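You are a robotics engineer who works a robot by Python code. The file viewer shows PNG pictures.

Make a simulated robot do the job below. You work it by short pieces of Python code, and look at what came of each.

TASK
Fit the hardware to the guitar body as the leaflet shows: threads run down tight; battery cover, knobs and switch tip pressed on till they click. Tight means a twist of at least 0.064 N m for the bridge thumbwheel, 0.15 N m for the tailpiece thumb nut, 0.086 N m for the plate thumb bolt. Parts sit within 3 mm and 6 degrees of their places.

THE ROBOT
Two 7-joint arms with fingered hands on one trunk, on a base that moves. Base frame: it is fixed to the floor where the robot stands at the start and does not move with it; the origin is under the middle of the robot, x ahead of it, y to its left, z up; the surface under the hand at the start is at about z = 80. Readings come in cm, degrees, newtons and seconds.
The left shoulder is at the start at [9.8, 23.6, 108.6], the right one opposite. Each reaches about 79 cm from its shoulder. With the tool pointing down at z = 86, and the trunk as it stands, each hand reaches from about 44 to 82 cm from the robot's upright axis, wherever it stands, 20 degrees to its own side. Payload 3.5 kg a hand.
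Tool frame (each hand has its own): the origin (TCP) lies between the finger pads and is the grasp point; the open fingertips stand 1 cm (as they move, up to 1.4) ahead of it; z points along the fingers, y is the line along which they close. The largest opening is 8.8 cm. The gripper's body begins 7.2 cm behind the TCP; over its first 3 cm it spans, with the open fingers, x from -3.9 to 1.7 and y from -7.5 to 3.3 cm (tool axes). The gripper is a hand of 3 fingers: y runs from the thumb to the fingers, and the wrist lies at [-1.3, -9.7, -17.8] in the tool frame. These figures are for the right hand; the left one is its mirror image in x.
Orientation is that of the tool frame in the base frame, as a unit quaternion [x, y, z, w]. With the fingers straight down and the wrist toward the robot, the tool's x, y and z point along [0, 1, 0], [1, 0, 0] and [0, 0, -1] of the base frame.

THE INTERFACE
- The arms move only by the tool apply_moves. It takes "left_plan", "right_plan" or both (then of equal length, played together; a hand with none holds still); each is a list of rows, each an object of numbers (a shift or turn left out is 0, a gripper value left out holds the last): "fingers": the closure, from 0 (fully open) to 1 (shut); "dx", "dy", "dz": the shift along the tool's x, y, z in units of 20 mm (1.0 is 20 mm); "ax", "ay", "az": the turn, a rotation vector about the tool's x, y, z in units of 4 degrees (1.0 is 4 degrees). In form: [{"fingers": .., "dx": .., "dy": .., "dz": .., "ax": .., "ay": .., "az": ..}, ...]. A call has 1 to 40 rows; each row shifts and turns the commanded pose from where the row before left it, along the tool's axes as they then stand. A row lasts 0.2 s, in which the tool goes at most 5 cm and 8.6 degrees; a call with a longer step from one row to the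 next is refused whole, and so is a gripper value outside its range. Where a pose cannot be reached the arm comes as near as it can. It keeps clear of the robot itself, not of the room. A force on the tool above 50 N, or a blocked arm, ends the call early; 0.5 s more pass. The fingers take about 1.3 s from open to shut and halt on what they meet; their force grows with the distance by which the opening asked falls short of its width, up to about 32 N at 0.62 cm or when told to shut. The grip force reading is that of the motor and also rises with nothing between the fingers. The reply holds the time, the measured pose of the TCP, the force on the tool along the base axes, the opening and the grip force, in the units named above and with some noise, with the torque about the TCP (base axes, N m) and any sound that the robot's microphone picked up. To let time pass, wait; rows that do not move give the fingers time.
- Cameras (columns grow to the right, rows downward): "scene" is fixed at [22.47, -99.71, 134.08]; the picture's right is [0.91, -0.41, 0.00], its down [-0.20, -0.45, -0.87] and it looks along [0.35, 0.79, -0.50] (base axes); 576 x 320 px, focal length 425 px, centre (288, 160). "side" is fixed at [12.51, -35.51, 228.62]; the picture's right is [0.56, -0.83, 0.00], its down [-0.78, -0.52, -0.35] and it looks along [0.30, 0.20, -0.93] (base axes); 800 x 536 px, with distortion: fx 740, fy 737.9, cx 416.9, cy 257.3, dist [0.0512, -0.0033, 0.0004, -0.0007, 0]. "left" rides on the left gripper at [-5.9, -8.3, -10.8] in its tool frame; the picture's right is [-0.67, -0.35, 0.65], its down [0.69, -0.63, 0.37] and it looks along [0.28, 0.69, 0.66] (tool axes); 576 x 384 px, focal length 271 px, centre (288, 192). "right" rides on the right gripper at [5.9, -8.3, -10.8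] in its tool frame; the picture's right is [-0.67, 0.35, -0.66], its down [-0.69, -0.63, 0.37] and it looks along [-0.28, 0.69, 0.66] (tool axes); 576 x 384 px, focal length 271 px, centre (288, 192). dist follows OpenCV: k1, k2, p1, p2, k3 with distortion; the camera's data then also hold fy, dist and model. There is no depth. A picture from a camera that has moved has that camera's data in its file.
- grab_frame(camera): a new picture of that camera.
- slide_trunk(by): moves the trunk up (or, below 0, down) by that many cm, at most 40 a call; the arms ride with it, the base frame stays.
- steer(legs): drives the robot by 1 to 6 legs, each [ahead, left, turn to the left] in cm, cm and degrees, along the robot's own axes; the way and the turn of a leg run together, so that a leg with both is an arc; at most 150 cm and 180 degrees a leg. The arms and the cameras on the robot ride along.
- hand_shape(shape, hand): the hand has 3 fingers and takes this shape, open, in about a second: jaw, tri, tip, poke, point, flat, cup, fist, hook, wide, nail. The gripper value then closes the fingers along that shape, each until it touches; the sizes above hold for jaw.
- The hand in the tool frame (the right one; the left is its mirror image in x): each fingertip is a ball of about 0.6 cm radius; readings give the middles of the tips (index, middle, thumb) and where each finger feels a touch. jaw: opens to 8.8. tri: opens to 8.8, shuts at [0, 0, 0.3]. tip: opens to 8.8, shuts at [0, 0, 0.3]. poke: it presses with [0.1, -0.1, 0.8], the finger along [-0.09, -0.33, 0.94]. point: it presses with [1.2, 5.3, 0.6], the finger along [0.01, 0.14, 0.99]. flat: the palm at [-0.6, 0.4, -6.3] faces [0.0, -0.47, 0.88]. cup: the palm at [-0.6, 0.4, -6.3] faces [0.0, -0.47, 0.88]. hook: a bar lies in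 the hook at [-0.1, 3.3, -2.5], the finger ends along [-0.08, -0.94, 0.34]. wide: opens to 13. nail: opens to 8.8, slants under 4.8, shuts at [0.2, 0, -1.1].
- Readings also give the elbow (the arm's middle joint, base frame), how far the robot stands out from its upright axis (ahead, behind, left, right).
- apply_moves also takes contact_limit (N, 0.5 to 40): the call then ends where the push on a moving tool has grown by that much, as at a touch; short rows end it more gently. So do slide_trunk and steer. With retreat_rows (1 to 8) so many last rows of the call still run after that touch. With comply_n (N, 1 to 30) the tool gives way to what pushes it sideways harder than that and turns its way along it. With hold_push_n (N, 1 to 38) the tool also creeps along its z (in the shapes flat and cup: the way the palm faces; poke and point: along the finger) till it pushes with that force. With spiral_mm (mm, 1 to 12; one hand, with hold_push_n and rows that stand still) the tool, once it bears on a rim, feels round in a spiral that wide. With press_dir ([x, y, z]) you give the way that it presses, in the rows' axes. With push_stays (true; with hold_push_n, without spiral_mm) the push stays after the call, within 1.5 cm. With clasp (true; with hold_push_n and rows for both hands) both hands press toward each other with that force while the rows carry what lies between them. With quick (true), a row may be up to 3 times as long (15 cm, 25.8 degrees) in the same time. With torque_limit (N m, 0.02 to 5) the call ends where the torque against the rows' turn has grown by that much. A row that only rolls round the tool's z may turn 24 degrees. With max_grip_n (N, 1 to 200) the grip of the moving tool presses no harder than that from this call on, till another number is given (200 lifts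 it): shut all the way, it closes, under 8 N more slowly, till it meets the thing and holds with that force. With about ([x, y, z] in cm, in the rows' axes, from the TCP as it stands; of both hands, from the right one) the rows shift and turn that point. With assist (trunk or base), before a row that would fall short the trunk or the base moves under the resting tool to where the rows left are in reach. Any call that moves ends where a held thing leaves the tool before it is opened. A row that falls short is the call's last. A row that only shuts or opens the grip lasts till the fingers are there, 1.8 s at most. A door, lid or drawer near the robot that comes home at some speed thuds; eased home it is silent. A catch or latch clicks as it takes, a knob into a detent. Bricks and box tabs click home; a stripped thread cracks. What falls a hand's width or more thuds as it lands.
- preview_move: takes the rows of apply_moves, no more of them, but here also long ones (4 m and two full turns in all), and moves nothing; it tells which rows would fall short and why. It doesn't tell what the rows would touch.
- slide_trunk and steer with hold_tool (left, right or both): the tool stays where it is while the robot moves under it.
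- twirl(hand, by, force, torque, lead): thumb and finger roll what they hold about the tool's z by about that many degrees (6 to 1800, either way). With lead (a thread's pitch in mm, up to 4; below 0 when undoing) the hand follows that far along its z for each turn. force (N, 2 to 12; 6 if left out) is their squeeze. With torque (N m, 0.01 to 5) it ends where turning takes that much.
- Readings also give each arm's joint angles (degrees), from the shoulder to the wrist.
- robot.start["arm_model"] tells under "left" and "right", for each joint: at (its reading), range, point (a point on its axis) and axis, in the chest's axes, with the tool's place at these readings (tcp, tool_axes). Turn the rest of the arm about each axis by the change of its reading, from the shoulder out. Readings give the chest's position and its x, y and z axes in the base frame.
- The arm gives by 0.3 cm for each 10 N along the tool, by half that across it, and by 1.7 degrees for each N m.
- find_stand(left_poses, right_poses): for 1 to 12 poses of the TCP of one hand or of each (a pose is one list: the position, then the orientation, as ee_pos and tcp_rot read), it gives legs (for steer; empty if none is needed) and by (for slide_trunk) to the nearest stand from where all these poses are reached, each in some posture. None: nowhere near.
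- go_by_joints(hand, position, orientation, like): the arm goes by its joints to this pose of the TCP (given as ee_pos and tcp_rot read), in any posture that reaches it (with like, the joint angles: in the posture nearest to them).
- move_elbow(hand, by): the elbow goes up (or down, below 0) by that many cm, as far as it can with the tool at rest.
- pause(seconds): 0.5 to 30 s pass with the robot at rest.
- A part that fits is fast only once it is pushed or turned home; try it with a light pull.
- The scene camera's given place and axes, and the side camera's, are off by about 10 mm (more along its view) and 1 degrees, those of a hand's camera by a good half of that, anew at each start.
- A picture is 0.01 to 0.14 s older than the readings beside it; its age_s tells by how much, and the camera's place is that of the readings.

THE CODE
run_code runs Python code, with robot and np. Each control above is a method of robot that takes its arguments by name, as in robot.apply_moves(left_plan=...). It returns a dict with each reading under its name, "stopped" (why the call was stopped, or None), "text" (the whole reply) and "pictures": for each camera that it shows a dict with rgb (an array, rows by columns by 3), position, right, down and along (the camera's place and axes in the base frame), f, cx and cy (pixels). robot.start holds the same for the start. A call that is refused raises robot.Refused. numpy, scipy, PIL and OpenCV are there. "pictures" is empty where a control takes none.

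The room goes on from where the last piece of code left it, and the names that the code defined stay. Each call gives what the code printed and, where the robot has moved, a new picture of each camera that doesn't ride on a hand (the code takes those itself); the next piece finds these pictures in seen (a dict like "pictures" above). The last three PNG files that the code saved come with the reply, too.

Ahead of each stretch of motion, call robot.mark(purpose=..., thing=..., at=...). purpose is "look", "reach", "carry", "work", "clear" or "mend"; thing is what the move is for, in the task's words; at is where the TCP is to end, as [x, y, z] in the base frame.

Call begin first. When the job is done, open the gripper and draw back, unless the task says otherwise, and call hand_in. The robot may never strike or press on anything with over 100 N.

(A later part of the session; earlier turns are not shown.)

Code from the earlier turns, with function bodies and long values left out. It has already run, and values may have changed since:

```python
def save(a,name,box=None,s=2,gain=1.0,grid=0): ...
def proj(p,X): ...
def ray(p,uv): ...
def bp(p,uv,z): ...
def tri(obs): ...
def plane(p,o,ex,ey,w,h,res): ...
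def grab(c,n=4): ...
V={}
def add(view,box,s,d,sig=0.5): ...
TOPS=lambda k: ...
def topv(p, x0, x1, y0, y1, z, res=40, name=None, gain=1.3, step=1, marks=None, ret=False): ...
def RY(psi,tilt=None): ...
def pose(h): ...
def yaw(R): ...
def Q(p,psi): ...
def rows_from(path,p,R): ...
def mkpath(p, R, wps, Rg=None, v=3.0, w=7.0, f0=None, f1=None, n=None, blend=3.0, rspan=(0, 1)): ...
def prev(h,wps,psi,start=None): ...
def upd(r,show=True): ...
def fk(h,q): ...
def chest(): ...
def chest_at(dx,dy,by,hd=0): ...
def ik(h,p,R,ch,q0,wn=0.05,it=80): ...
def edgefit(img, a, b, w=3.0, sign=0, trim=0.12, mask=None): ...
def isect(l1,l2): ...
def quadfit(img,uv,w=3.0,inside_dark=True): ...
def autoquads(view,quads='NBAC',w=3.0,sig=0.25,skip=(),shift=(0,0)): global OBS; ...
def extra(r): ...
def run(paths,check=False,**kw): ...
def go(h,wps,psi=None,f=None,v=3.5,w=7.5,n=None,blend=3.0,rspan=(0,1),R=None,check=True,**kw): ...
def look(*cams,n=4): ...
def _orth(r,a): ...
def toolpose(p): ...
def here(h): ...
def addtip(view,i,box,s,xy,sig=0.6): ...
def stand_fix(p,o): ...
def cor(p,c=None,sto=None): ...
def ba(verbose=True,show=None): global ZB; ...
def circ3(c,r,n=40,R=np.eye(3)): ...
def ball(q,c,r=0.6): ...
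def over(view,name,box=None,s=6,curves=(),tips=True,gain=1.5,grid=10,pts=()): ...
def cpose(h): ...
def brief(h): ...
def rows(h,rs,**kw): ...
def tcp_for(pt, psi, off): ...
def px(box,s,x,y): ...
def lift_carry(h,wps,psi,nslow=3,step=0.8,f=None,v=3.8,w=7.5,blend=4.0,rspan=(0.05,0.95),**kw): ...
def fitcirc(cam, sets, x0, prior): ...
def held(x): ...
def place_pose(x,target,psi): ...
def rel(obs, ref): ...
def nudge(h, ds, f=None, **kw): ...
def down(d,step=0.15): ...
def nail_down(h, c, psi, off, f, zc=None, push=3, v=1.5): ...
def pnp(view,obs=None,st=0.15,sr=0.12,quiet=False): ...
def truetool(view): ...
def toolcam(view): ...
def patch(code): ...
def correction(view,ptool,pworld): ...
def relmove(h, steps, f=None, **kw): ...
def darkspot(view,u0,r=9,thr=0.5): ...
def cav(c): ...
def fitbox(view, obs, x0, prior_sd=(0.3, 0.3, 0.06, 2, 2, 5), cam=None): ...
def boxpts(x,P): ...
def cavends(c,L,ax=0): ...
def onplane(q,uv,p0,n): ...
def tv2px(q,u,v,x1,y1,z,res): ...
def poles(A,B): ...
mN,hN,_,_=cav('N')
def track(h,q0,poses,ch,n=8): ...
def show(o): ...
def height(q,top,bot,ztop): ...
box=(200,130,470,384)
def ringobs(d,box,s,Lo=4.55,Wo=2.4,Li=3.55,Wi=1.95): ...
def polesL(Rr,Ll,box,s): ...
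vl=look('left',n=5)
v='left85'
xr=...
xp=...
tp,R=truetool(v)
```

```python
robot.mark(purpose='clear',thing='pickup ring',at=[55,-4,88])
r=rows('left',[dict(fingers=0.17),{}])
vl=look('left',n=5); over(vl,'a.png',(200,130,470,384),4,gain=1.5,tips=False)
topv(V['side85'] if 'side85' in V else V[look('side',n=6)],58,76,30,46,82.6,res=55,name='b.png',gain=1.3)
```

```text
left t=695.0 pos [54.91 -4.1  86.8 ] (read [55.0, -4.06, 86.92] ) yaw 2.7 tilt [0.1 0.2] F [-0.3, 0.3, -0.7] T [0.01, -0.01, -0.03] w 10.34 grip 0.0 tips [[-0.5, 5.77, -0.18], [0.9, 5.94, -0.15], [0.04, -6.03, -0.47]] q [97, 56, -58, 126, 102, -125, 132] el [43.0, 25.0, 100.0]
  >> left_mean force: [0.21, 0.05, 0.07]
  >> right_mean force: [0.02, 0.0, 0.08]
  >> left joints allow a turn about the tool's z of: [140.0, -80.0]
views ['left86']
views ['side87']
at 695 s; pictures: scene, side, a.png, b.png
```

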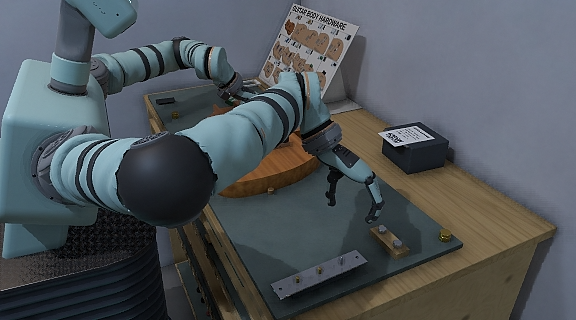

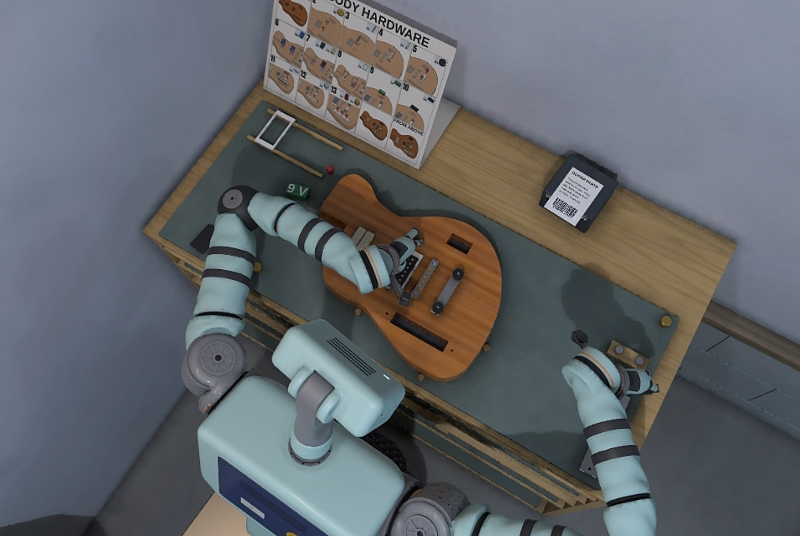

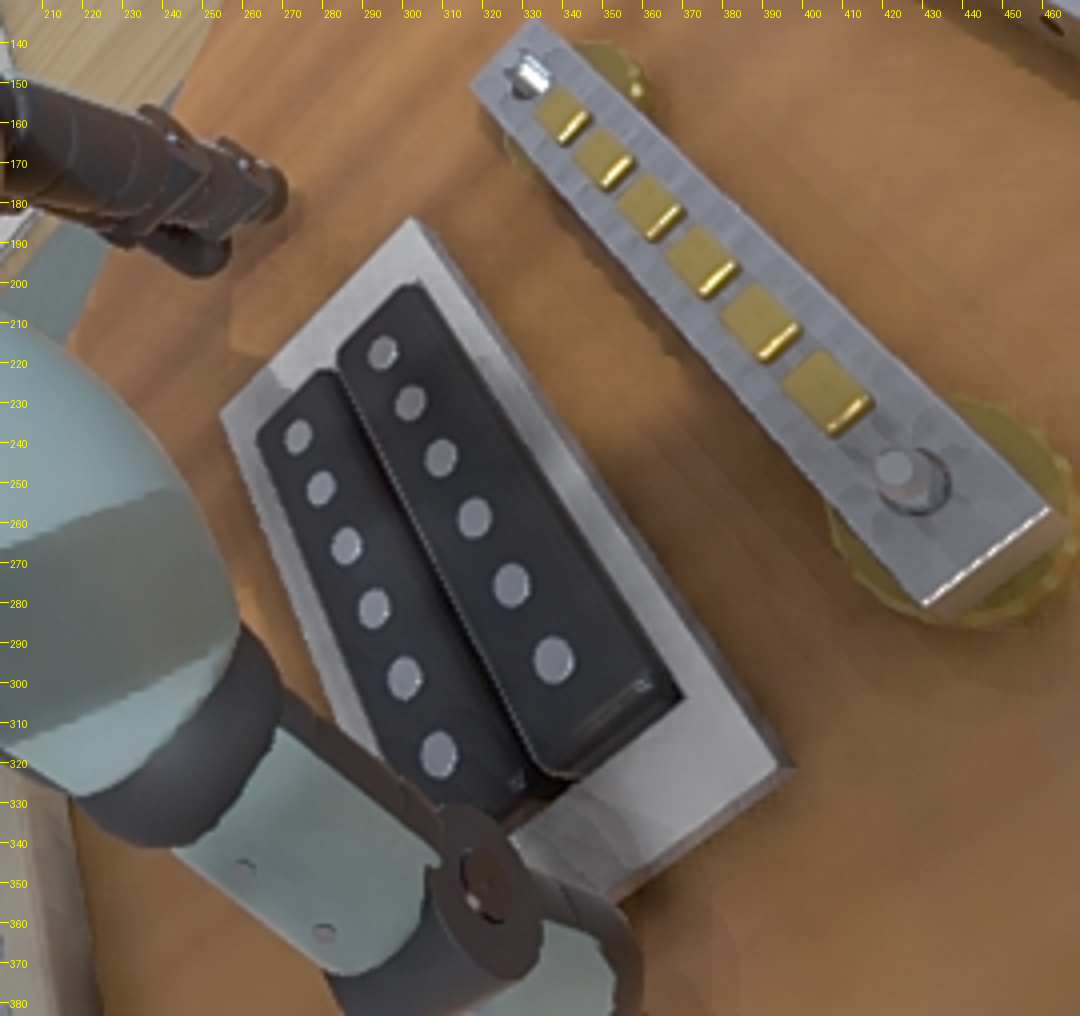

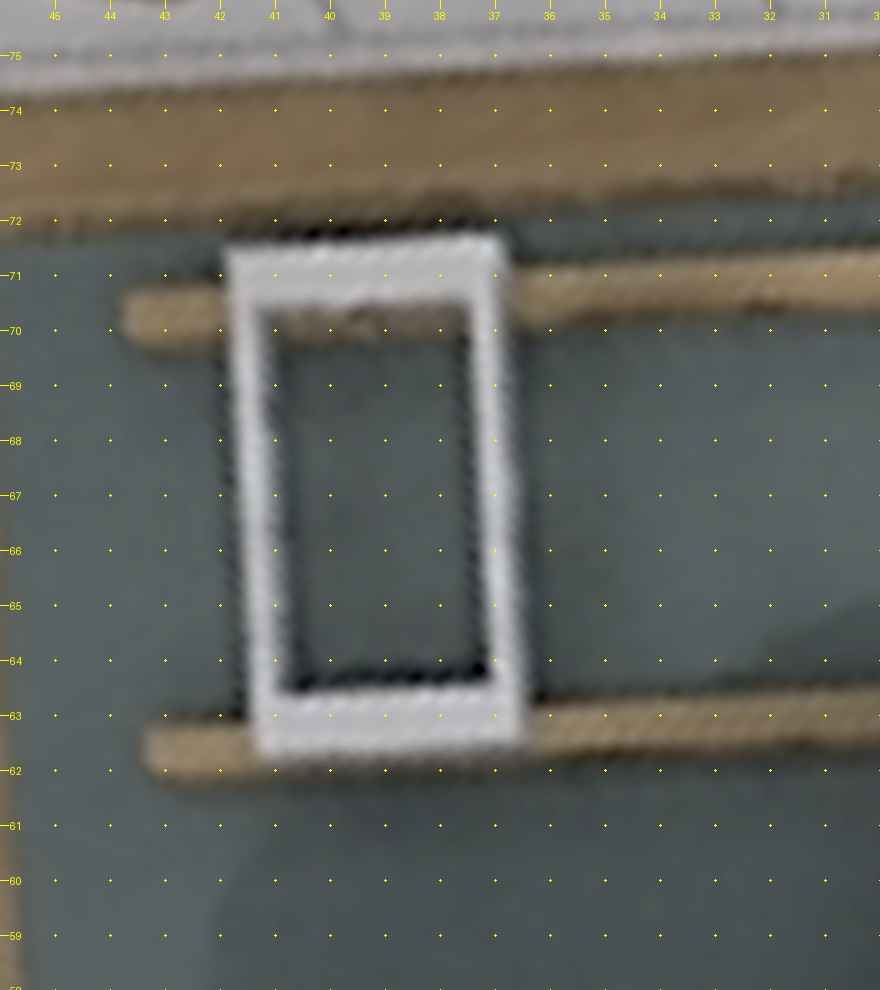

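```python
v='left86'
xr=fitbox(v,ringobs({'fr':(411,216),'fl':(219,415),'nr':(778,764),'inr':(684,696)},box,4),[0.1,-0.8,0.8,0,0,0],(0.5,0.5,0.5,8,8,5))
g=autoquads(v,'A',4); pnp(v); tp,R=truetool(v); print('ring',tp+R@xr[:3],[(tp+R@p).round(2) for p in boxpts(xr,[(2.4,4.55,0.52),(-2.4,4.55,0.52),(2.4,-4.55,0.52),(-2.4,-4.55,0.52)])])
t=tcp_for([67.0,39.1,0],3.1,[0.15,0.05,0])
robot.mark(purpose='reach',thing='second pickup ring',at=[t[0],t[1],82.45])
p,R=here('left'); Rt=RY(3.1,[-1.7,0,0])
path=[(p+[0,0,0.8],R,None)]+mkpath(p+[0,0,0.8],R,[(p[0],p[1],90.5),(t[0],t[1],88.5),(t[0],t[1],84.0)],Rt,v=3.8,f1=0.18,blend=3)
r=run({'left':path},True)
vl=look('left',n=5); over(vl,'a.png',(200,130,470,384),4,gain=1.3)
```

```text
fit [ 0.03 -0.89  0.62  0.72 -0.27 -0.65] sd [0.06 0.07 0.16 1.11 0.73 0.29] res [ 0.1 -0.1 -0.   0.1 -0.2 -0.3  0.2  0.4]
left86 pnp shift [ 0.14  0.15 -0.03] rot [-0.02 -0.03 -0.  ] res {'Afl': [-0.0, 0.0], 'Afr': [0.2, 0.1], 'Anr': [-0.3, 0.0], 'Anl': [0.1, -0.2]}
ring [54.16 -3.96 86.15] [array([58.55, -1.3 , 85.58]), array([58.83, -6.09, 85.59]), array([49.47, -1.83, 85.68]), array([49.75, -6.62, 85.68])]
left t=699.6 pos [66.85 38.95 83.72] (read [66.86, 38.83, 83.62] ) yaw 3.1 tilt [ 1.8 -0.3] F [-0.3, 0.8, -0.9] T [-0.02, 0.0, 0.02] w 10.34 grip 0.1 tips [[-0.5, 5.77, -0.18], [0.9, 5.94, -0.15], [0.04, -6.03, -0.47]] q [52, 83, -19, 76, 99, -72, 27] el [28.0, 38.0, 97.0]
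  >> left joints allow a turn about the tool's z of: [60.0, -120.0]
views ['left88']
at 700 s; pictures: scene, side, a.png
```

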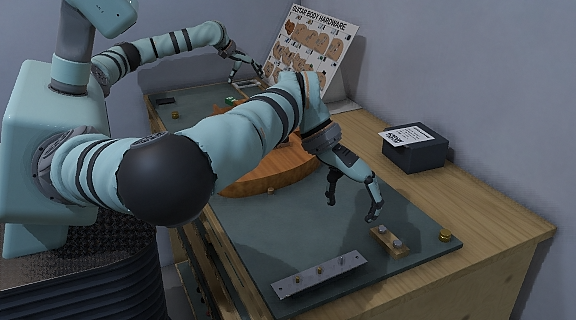

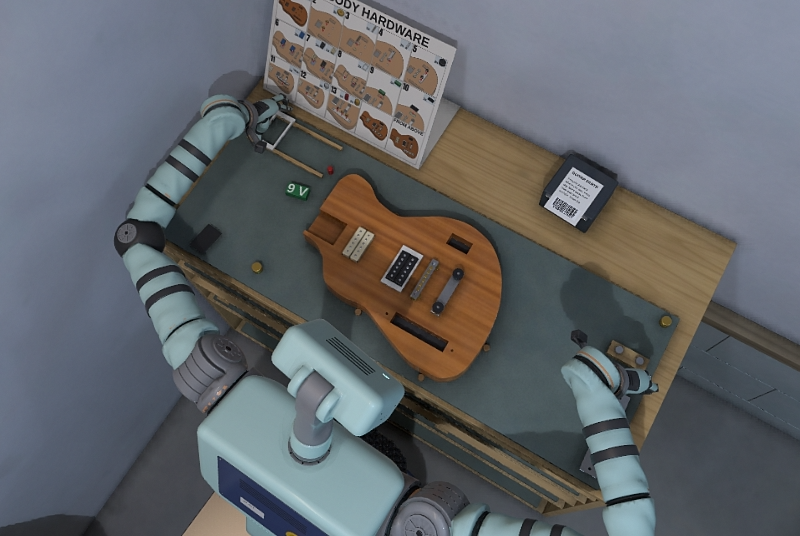

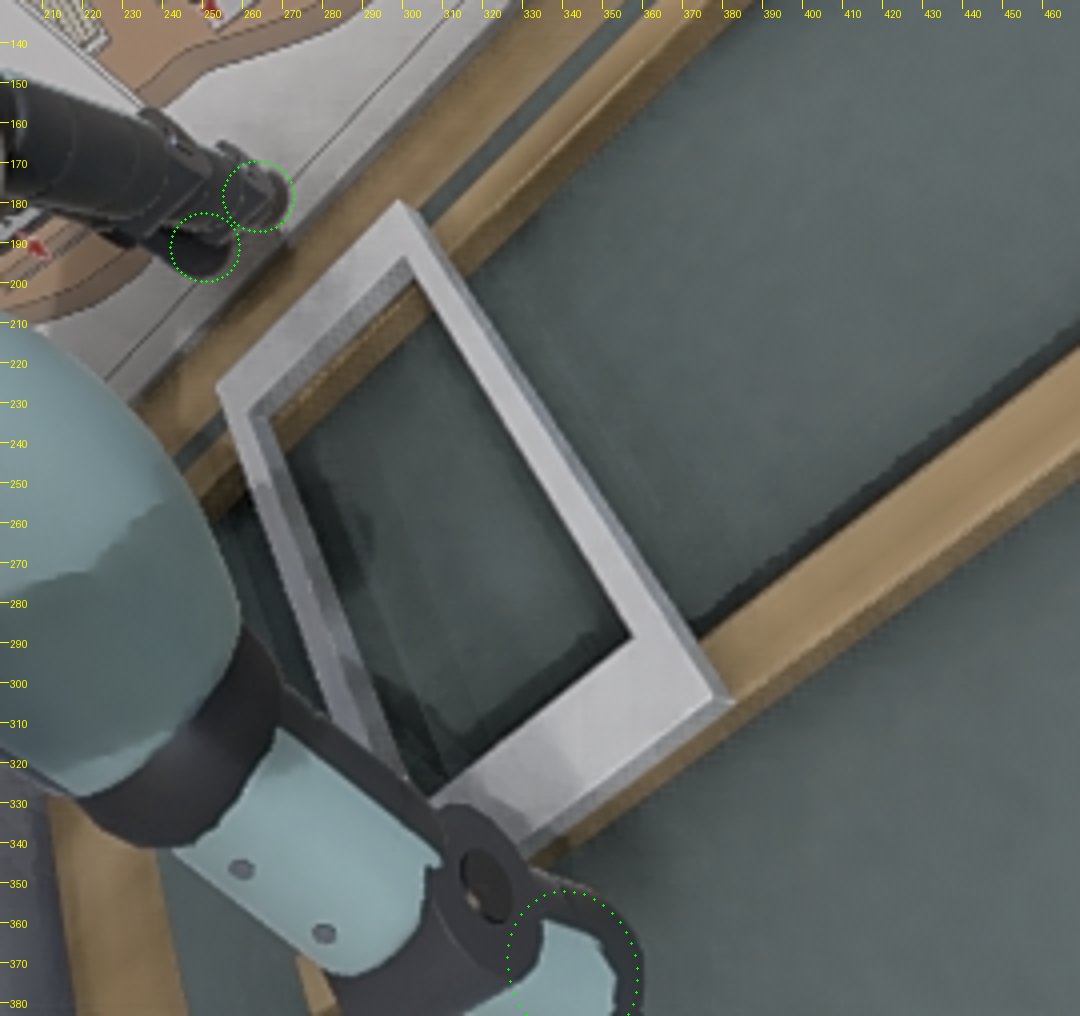

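```python
v='left88'
x=fitbox(v,ringobs({'fr':(400,199),'fl':(215,387),'nr':(714,697),'ifr':(406,255),'ifl':(248,414),'inr':(634,636)},box,4),[0.1,0,1.15,1.8,0,0],(0.5,0.5,0.3,0.5,0.5,5))
p,R=here('left'); print(p+R@x[:3])
d=R@(x[:3]-np.array([0.15,0.05,-0.15])); print(d)
r=relmove('left',[((d[0],d[1],d[2]*0.3),-x[5]),((0,0,d[2]*0.3),0),((0,0,d[2]*0.25),0),((0,0,d[2]*0.15),0)],f=0.21,contact_limit=2.5)
r=rows('left',[dict(fingers=1.0),{},{}],max_grip_n=5)
vl=look('left',n=5); over(vl,'a.png',(200,130,470,384),4,gain=1.3)
```

```text
fit [ 0.23  0.05  0.98  1.92  0.07 -0.01] sd [0.03 0.04 0.07 0.43 0.38 0.17] res [ 0.1  0.2  0.4  0.2  0.1 -0.4 -0.5  0.  -0.1 -0.6 -0.   0.6]
[66.92 39.18 82.74]
[ 0.03  0.07 -1.13]
left t=700.9 pos [67.02 38.97 82.69] (read [66.91, 39.05, 82.55] ) yaw 3.0 tilt [ 1.7 -0.2] F [0.0, -0.3, 1.5] T [0.02, -0.01, -0.01] w 9.92 grip 0.2 tips [[-0.49, 5.43, -0.01], [0.9, 5.74, -0.12], [0.02, -5.81, -0.29]] q [51, 83, -19, 76, 98, -71, 26] el [28.0, 39.0, 96.0]
  >> left joints allow a turn about the tool's z of: [60.0, -120.0]
left t=702.2 pos [67.02 38.97 82.71] (read [66.91, 39.04, 82.57] ) yaw 3.0 tilt [ 1.7 -0.2] F [0.0, -0.2, 1.1] T [0.02, -0.02, -0.01] w 8.87 grip 5.2 tips [[-0.48, 4.74, 0.3], [0.96, 4.67, 0.22], [0.04, -5.4, -0.04]] q [51, 83, -19, 76, 98, -71, 26] el [28.0, 38.0, 96.0]
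  >> left_mean force: [0.16, 0.16, 0.63]
  >> left_touch: [[-0.54, 4.21, 0.14], [0.86, 4.28, 0.26], [0.05, -4.89, -0.21]]
  >> right_mean force: [0.22, 0.01, 0.24]
  >> left joints allow a turn about the tool's z of: [60.0, -120.0]
views ['left89']
at 702 s; pictures: scene, side, a.png
```

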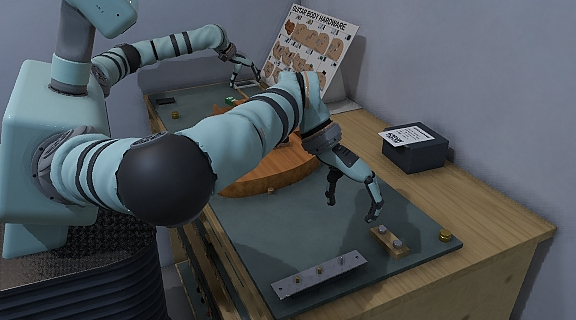

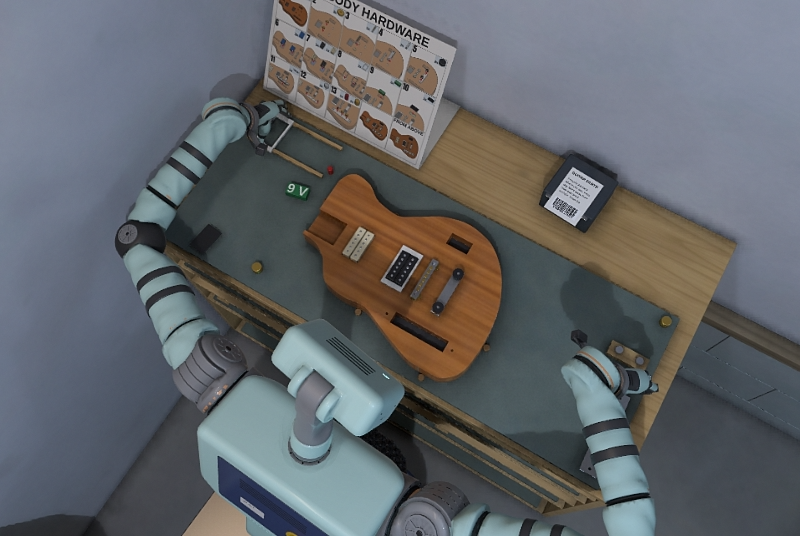

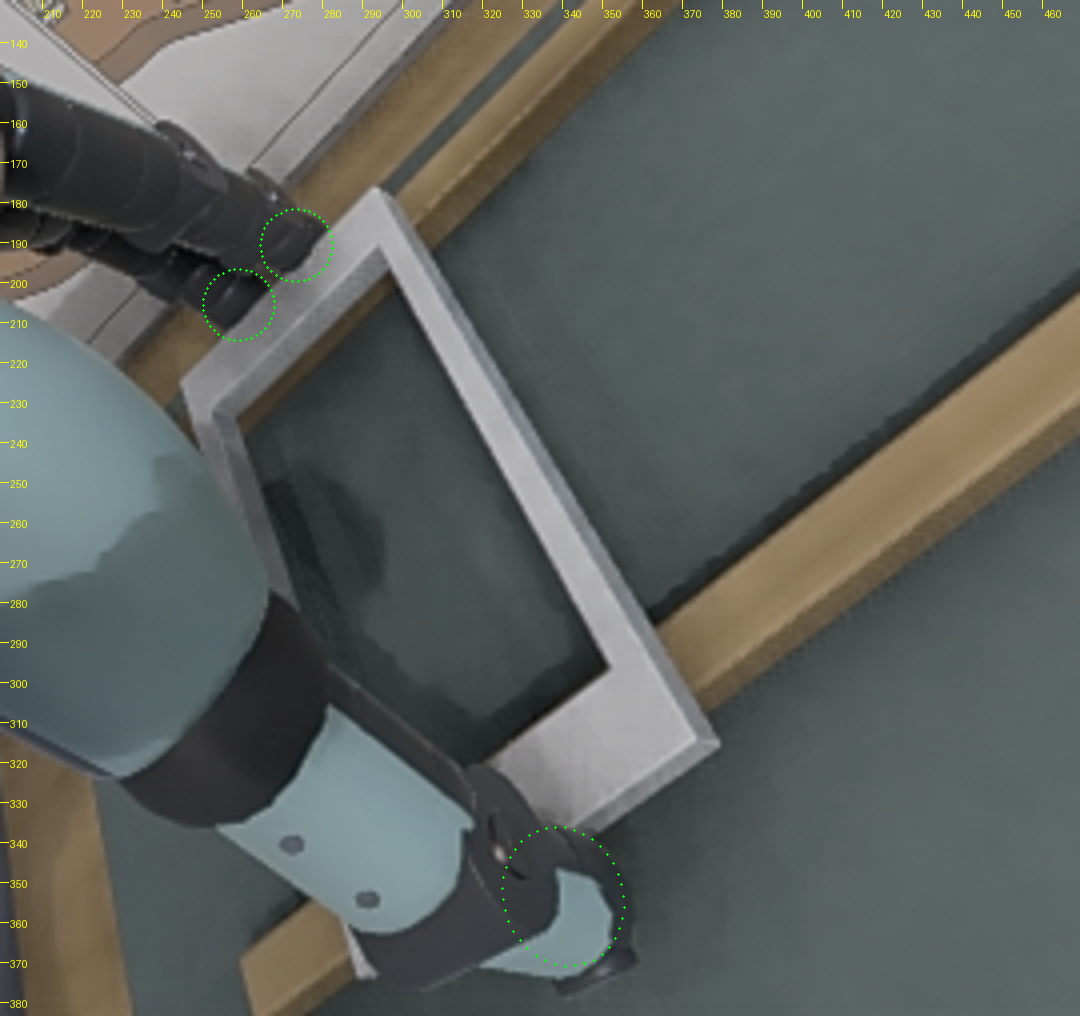

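```python
v='left89'
x=fitbox(v,ringobs({'fr':(376,185),'fl':(180,381),'nr':(697,737),'nl':(359,979),'ifr':(380,244),'ifl':(211,409),'inr':(611,667)},box,4),[0.1,-0.3,0,1.8,0,0],(0.5,0.5,0.3,3,3,5))
psi=3.1+x[5]; Rt=RY(psi,[-1.7,0,0])
t=np.array([mN[0],mN[1],86.55+0.3+0.52])-Rt@x[:3]; print(t)
robot.mark(purpose='carry',thing='second pickup ring',at=[t[0],t[1],86.45])
r=lift_carry('left',[89.8,(t[0],t[1],89.8),(t[0],t[1],t[2]+0.1)],Rt,nslow=2,v=3.5,blend=3)
vl=look('left',n=5); over(vl,'a.png',(200,130,470,384),4,gain=1.3,tips=False); save(V[vl],'b.png',None,2,1.4)
```

```text
fit [ 0.16 -0.45 -0.13  1.78  0.14  1.01] sd [0.02 0.02 0.04 0.29 0.42 0.15] res [ 0.  -0.1  0.2  0.3  0.2 -0.3 -0.3 -0.2 -0.5  0.   0.2 -0.1  0.1  0.5]
[54.15  6.56 87.25]
left t=706.7 pos [54.15  6.57 87.2 ] (read [54.12, 6.59, 87.18] ) yaw 4.2 tilt [2.1 0.3] F [-0.2, 0.1, 1.2] T [-0.02, 0.01, 0.01] w 8.95 grip 5.3 tips [[-0.51, 4.62, 0.3], [0.96, 4.67, 0.22], [0.04, -5.4, -0.04]] q [80, 75, -42, 135, 98, -116, 117] el [36.0, 34.0, 99.0]
  >> left_touch: [[-0.55, 4.15, 0.23], [0.89, 4.13, 0.32], [0.0, -5.03, -0.16]]
  >> left joints allow a turn about the tool's z of: [130.0, -40.0]
views ['left90']
at 707 s; pictures: scene, side, a.png, b.png
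```

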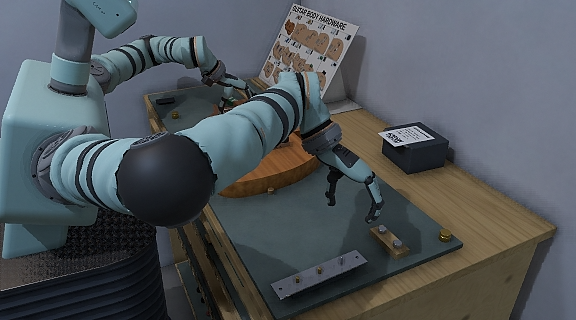

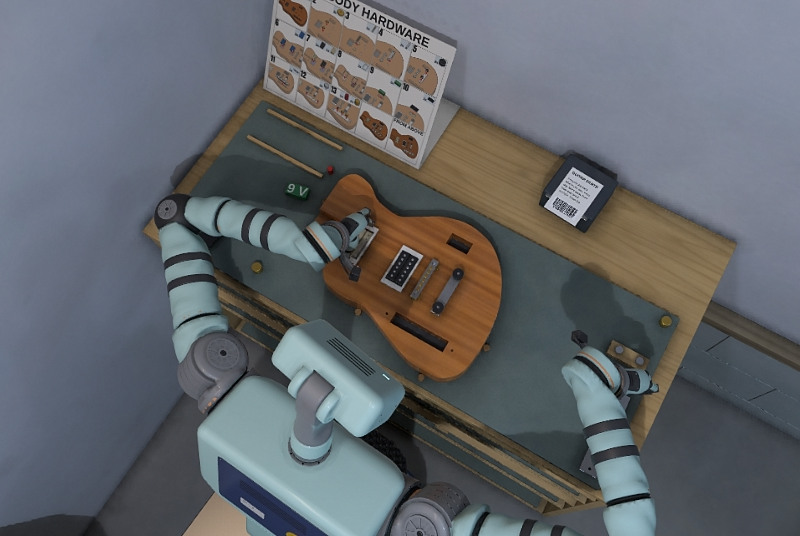

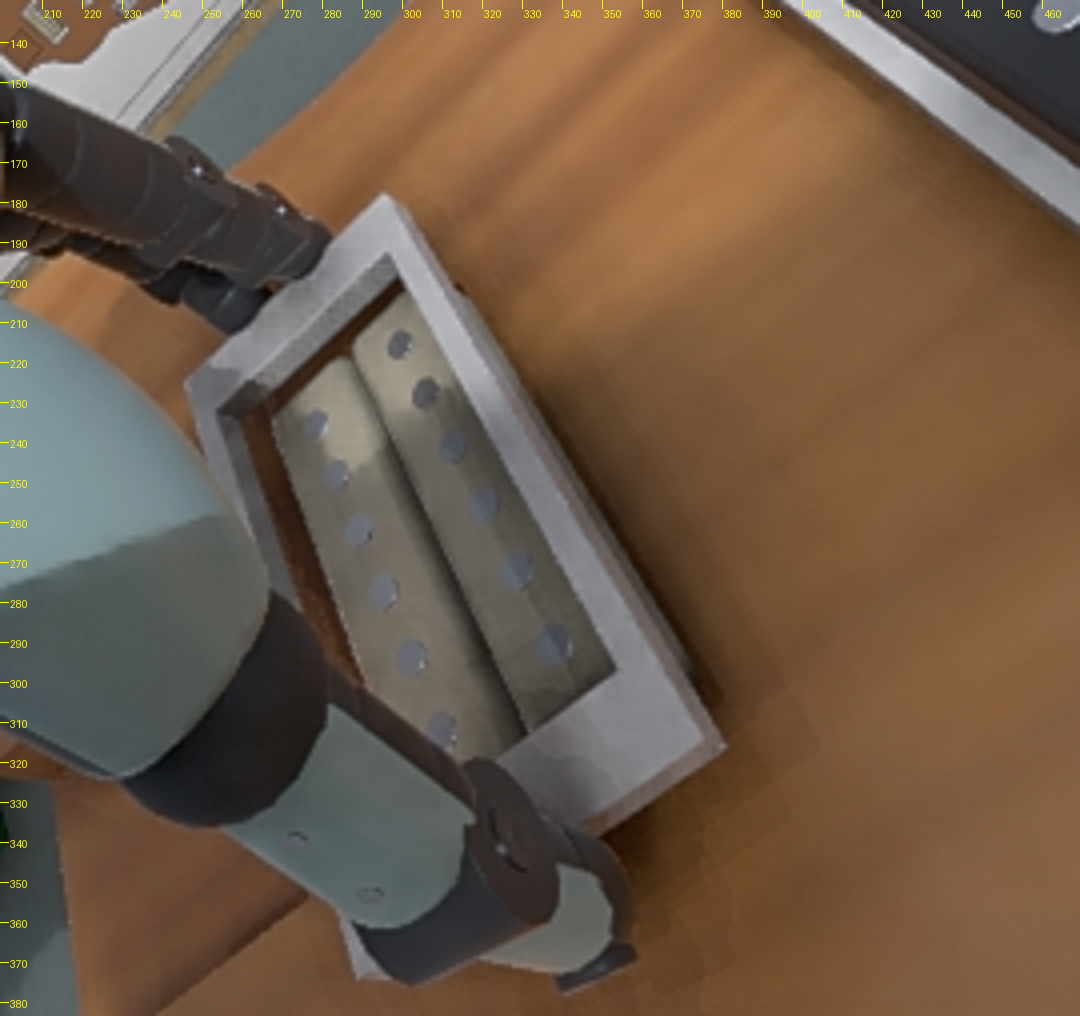

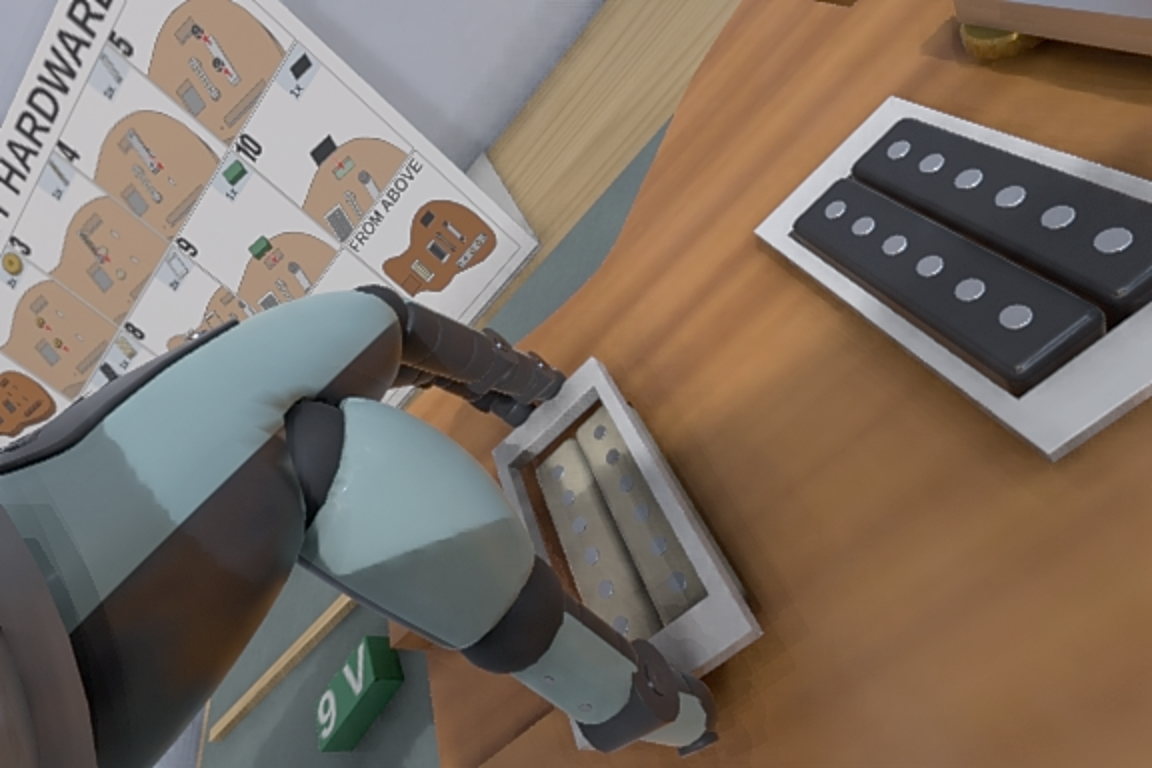

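```python
v='left90'
xr=fitbox(v,ringobs({'fr':(386,193),'fl':(184,386),'nr':(703,739),'nl':(358,980),'ifr':(390,251),'ifl':(216,412),'inr':(617,669)},box,4),[0.1,-0.4,-0.1,1.8,0,0],(0.5,0.5,0.3,3,3,5))
xp=fitbox(v,polesL([(400,345),(426,393),(453,446),(484,505),(518,570),(555,643)],[(316,425),(336,475),(359,530),(384,591),(412,658),(442,732)],box,4),[0.1,-0.4,0.75,2,0,0],(0.5,0.5,0.15,0.5,0.5,5))
tp,R=toolpose(V[v]); print('pickup',tp+R@xp[:3],'ring',tp+R@xr[:3],'yaw',yaw(R))
d=R@(xp[:3]-xr[:3]); a=-(xp[5]-xr[5]); print('shift',d,'turn',a)
print([(tp+R@p).round(2) for p in boxpts(xr,[(2.4,4.55,0.52),(-2.4,4.55,0.52),(2.4,-4.55,0.52),(-2.4,-4.55,0.52)])])
```

```text
fit [ 0.17 -0.46 -0.01  2.68  1.89  0.91] sd [0.02 0.02 0.04 0.3  0.42 0.15] res [ 0.  -0.   0.4 -0.1  0.2 -0.3 -0.3 -0.1 -0.7  0.1  0.1 -0.   0.1  0.5]
fit [-0.03 -0.5   0.72  1.84 -0.03  0.84] sd [0.03 0.04 0.06 0.38 0.42 0.28] res [ 0.1 -0.1 -0.1  0.   0.1  0.1 -0.  -0.  -0.1 -0.   0.1 -0.2 -0.  -0.   0.2  0.1  0.   0.1 -0.   0.  -0.2 -0.  -0.1  0. ]
pickup [53.69  6.51 86.46] ring [53.68  6.71 87.19] yaw 4.1929125243459735
shift [ 0.   -0.19 -0.74] turn 0.06876470148829317
[array([58.08,  9.38, 86.71]), array([58.36,  4.59, 86.54]), array([48.99,  8.85, 86.81]), array([49.27,  4.06, 86.64])]
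at 707 s; pictures: none, as the robot has not moved
```

```python
r=relmove('left',[((0.0,-0.18,0.0),0.0)]+[((0,0,-0.14),0)]*6,contact_limit=2.5)
vl=look('left',n=5); over(vl,'a.png',(200,130,470,384),4,gain=1.3,tips=False)
```

```text
left t=708.5 pos [54.11  6.48 86.32] (read [53.99, 6.35, 86.43] ) yaw 4.3 tilt [2.  0.3] F [0.3, 1.1, 1.6] T [0.0, -0.05, 0.0] w 9.0 grip 5.2 tips [[-0.51, 4.62, 0.3], [0.96, 4.67, 0.22], [0.04, -5.4, -0.04]] q [79, 74, -43, 136, 96, -115, 117] el [36.0, 34.0, 99.0]
  >> left_touch: [[-0.46, 4.23, 0.34], [0.97, 4.27, 0.37], [-0.01, -4.96, -0.11]]
  >> left joints allow a turn about the tool's z of: [130.0, -30.0]
views ['left91']
at 708 s; pictures: scene, side, a.png
```

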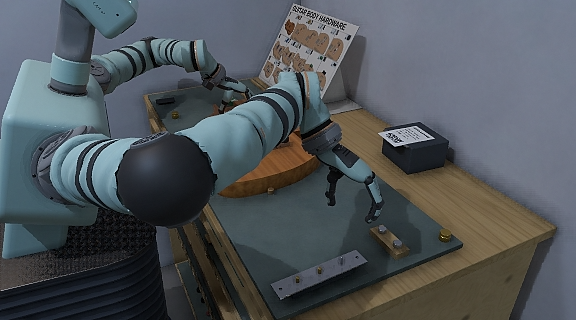

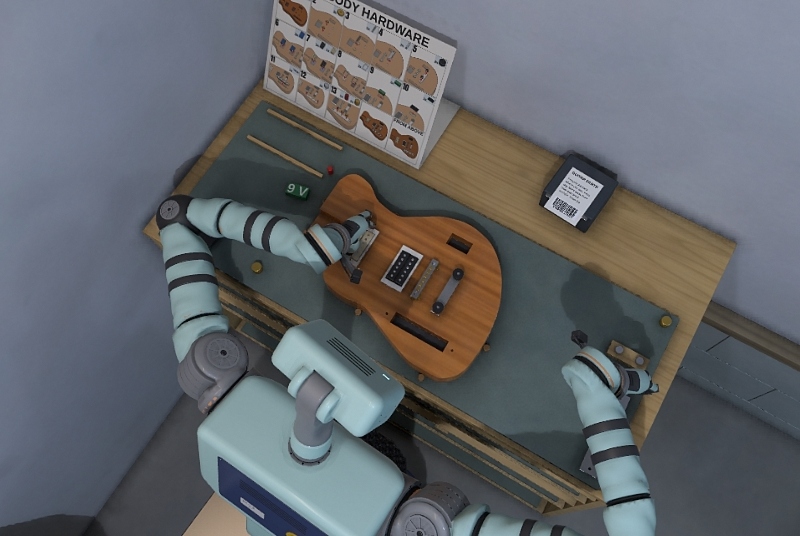

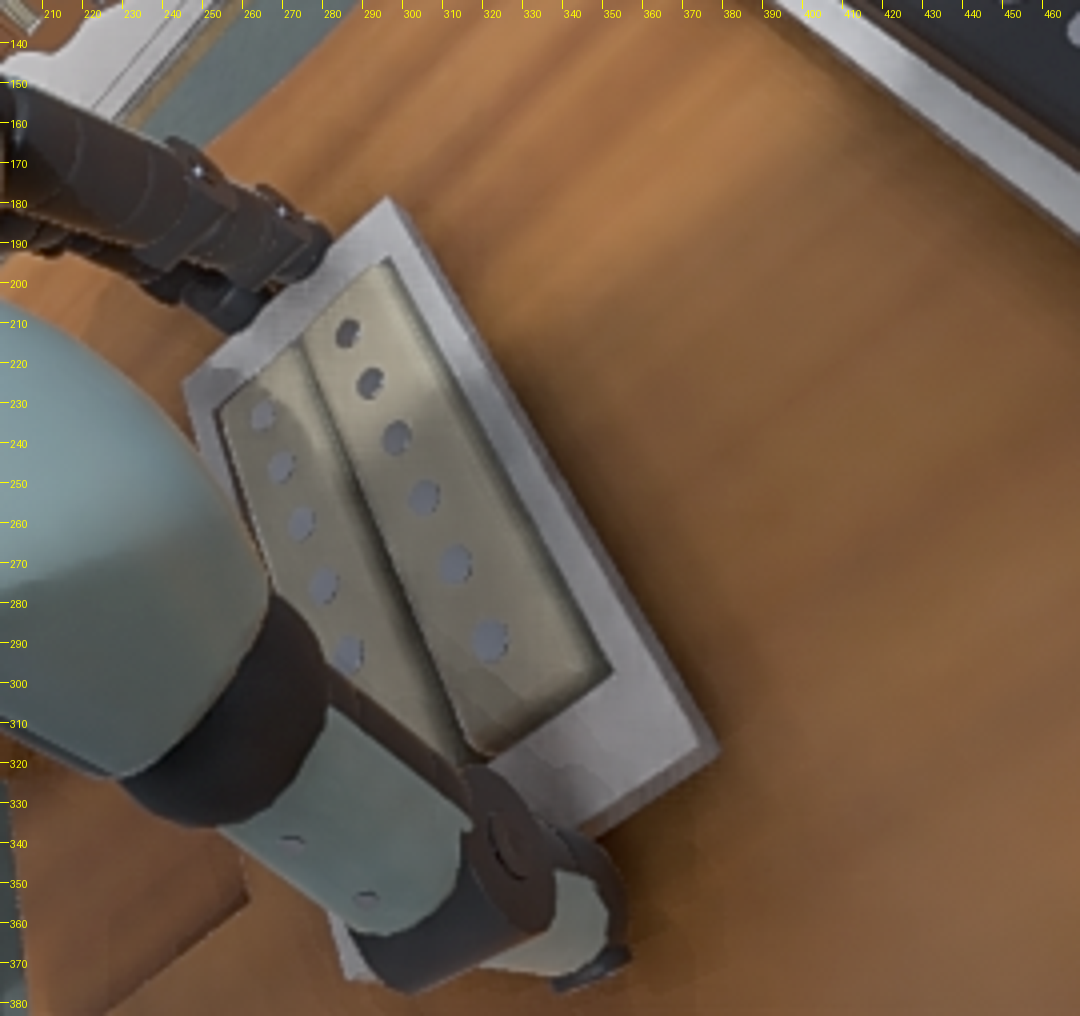

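```python
robot.mark(purpose='clear',thing='second pickup ring',at=[54.1,6.4,88])
r=rows('left',[dict(fingers=0.2),{}])
vl,vs=look('left','side',n=5); over(vl,'a.png',(200,130,470,384),4,gain=1.3,tips=False)
topv(V[vs],52,63,20,31,82.85,res=80,name='b.png',gain=1.5)
save(V['left81'],'c.png',(250,0,350,100),9,1.0)
```

```text
left t=710.0 pos [54.13  6.49 86.27] (read [54.01, 6.36, 86.38] ) yaw 4.2 tilt [1.9 0.3] F [0.1, -0.9, 0.2] T [-0.03, -0.02, 0.01] w 9.66 grip 0.0 tips [[-0.53, 5.51, 0.03], [0.92, 5.83, -0.13], [-0.01, -5.96, -0.23]] q [79, 74, -43, 136, 96, -115, 117] el [36.0, 34.0, 99.0]
  >> left_mean force: [-0.06, 0.53, 0.32]
  >> right_mean force: [-0.07, -0.13, 0.06]
  >> left joints allow a turn about the tool's z of: [130.0, -30.0]
views ['left92', 'side92']
at 716 s; pictures: scene, side, a.png, b.png, c.png
```

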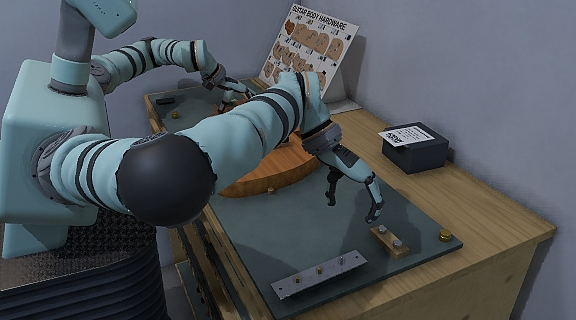

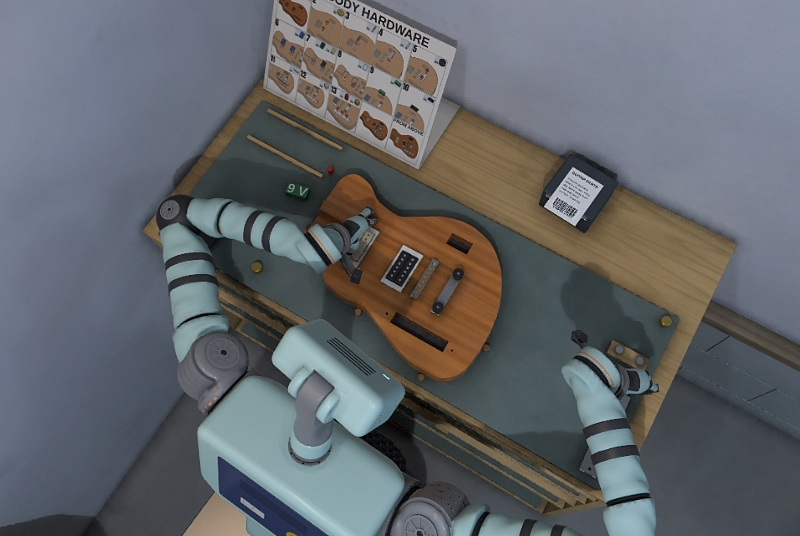

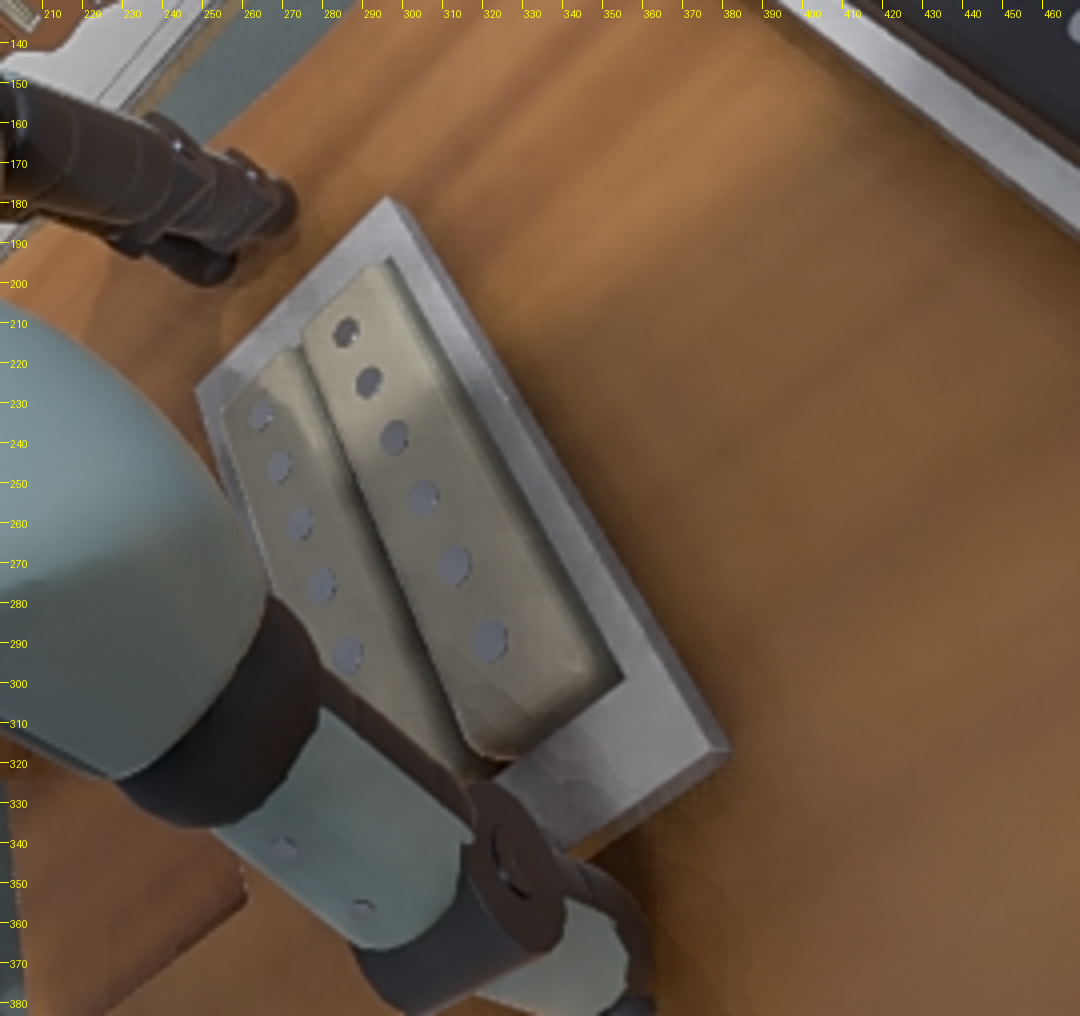

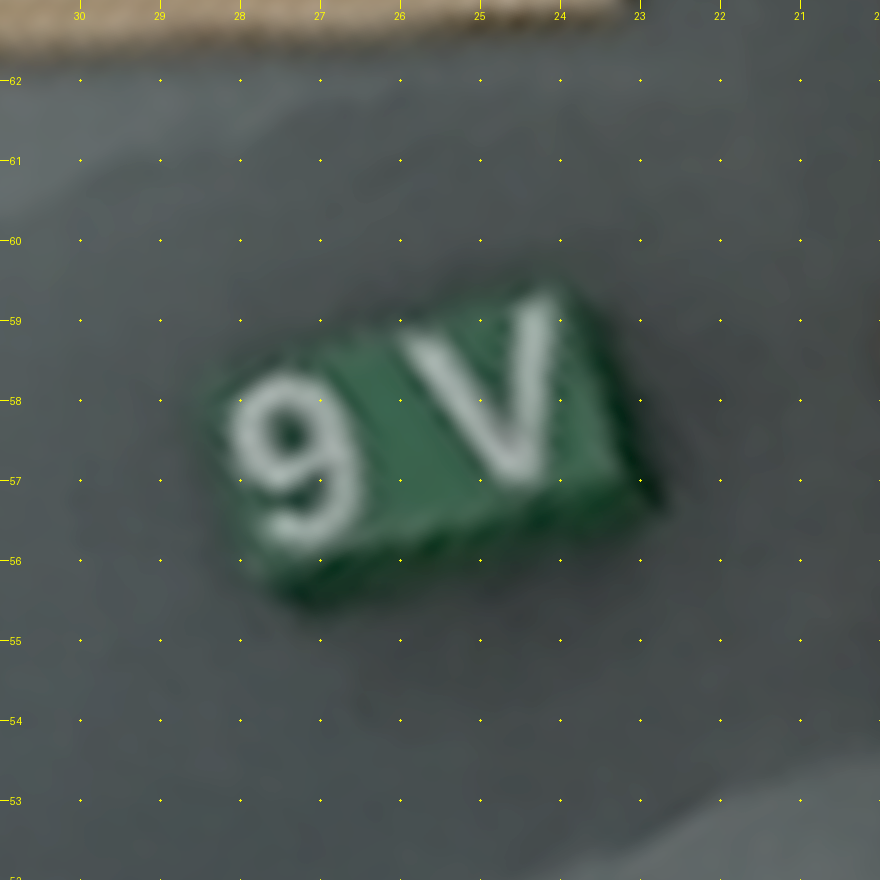

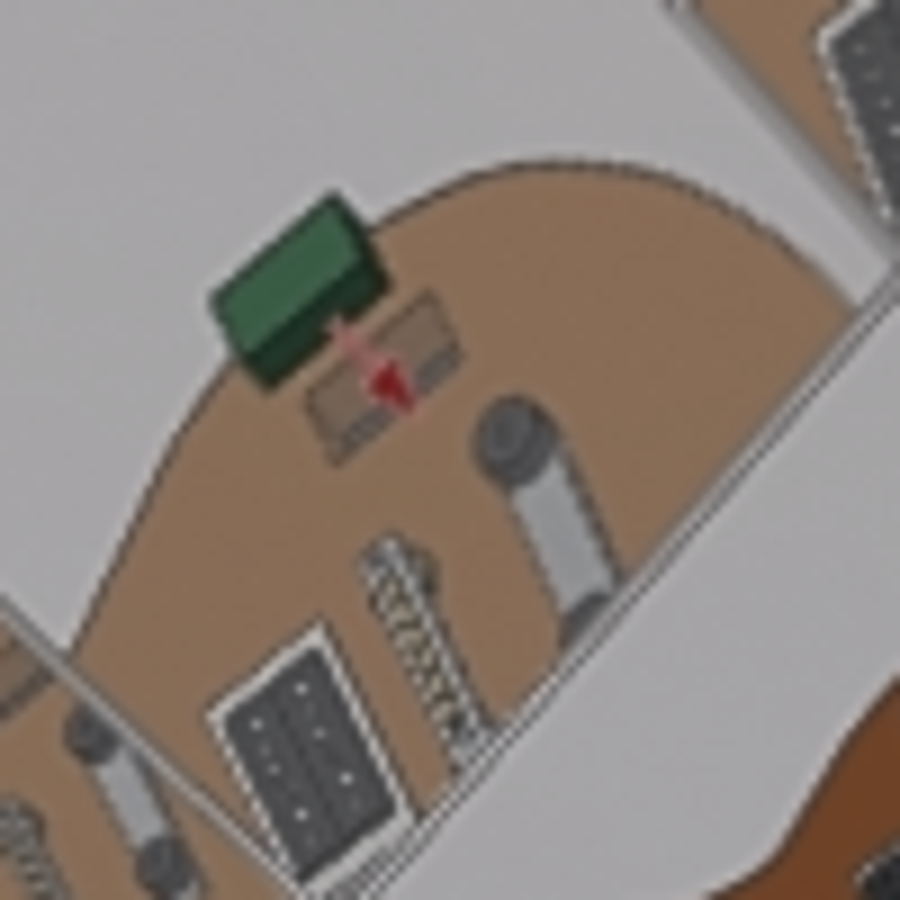

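```python
v='left92'
xr=fitbox(v,ringobs({'fr':(387,195),'fl':(194,391),'nr':(711,748),'inr':(626,678),'ifr':(388,256)},box,4),[0.1,-0.4,0.3,2,0,0],(0.5,0.5,0.5,5,5,5))
xp=fitbox(v,polesL([(346,332),(369,382),(395,437),(423,498),(455,566),(490,640)],[(261,416),(280,467),(300,523),(322,585),(348,655)],box,4),[0.1,-0.4,0,2,0,0],(0.5,0.5,0.3,1,1,5))
tp,R=toolpose(V[v]); print('pickup',tp+R@xp[:3],'ring',tp+R@xr[:3],'yaw',yaw(R))
print([(tp+R@p).round(2) for p in boxpts(xr,[(2.4,4.55,0.52),(-2.4,4.55,0.52),(2.4,-4.55,0.52),(-2.4,-4.55,0.52)])])
# first ring, seen from the same place
save(V[v],'a.png',(360,20,576,250),5,1.3,10)
```

```text
fit [ 0.21 -0.49  0.2   1.38 -0.47  1.09] sd [0.05 0.07 0.13 0.91 0.65 0.29] res [-0.2  0.1 -0.   0.   0.1 -0.3 -0.1  0.4  0.3 -0.2]
fit [ 0.27 -0.38 -0.18  1.56 -0.2   1.23] sd [0.04 0.05 0.07 0.54 0.6  0.31] res [ 0.   0.2  0.1  0.1 -0.   0.1  0.1 -0.1 -0.1 -0.3 -0.  -0.   0.  -0.3 -0.1 -0.1  0.   0.1  0.1  0.2 -0.2  0. ]
pickup [53.72  6.73 86.44] ring [53.63  6.67 86.06] yaw 4.24744509094402
[array([58.05,  9.31, 85.57]), array([58.31,  4.52, 85.59]), array([48.96,  8.81, 85.48]), array([49.22,  4.02, 85.5 ])]
at 716 s; pictures: a.png
```

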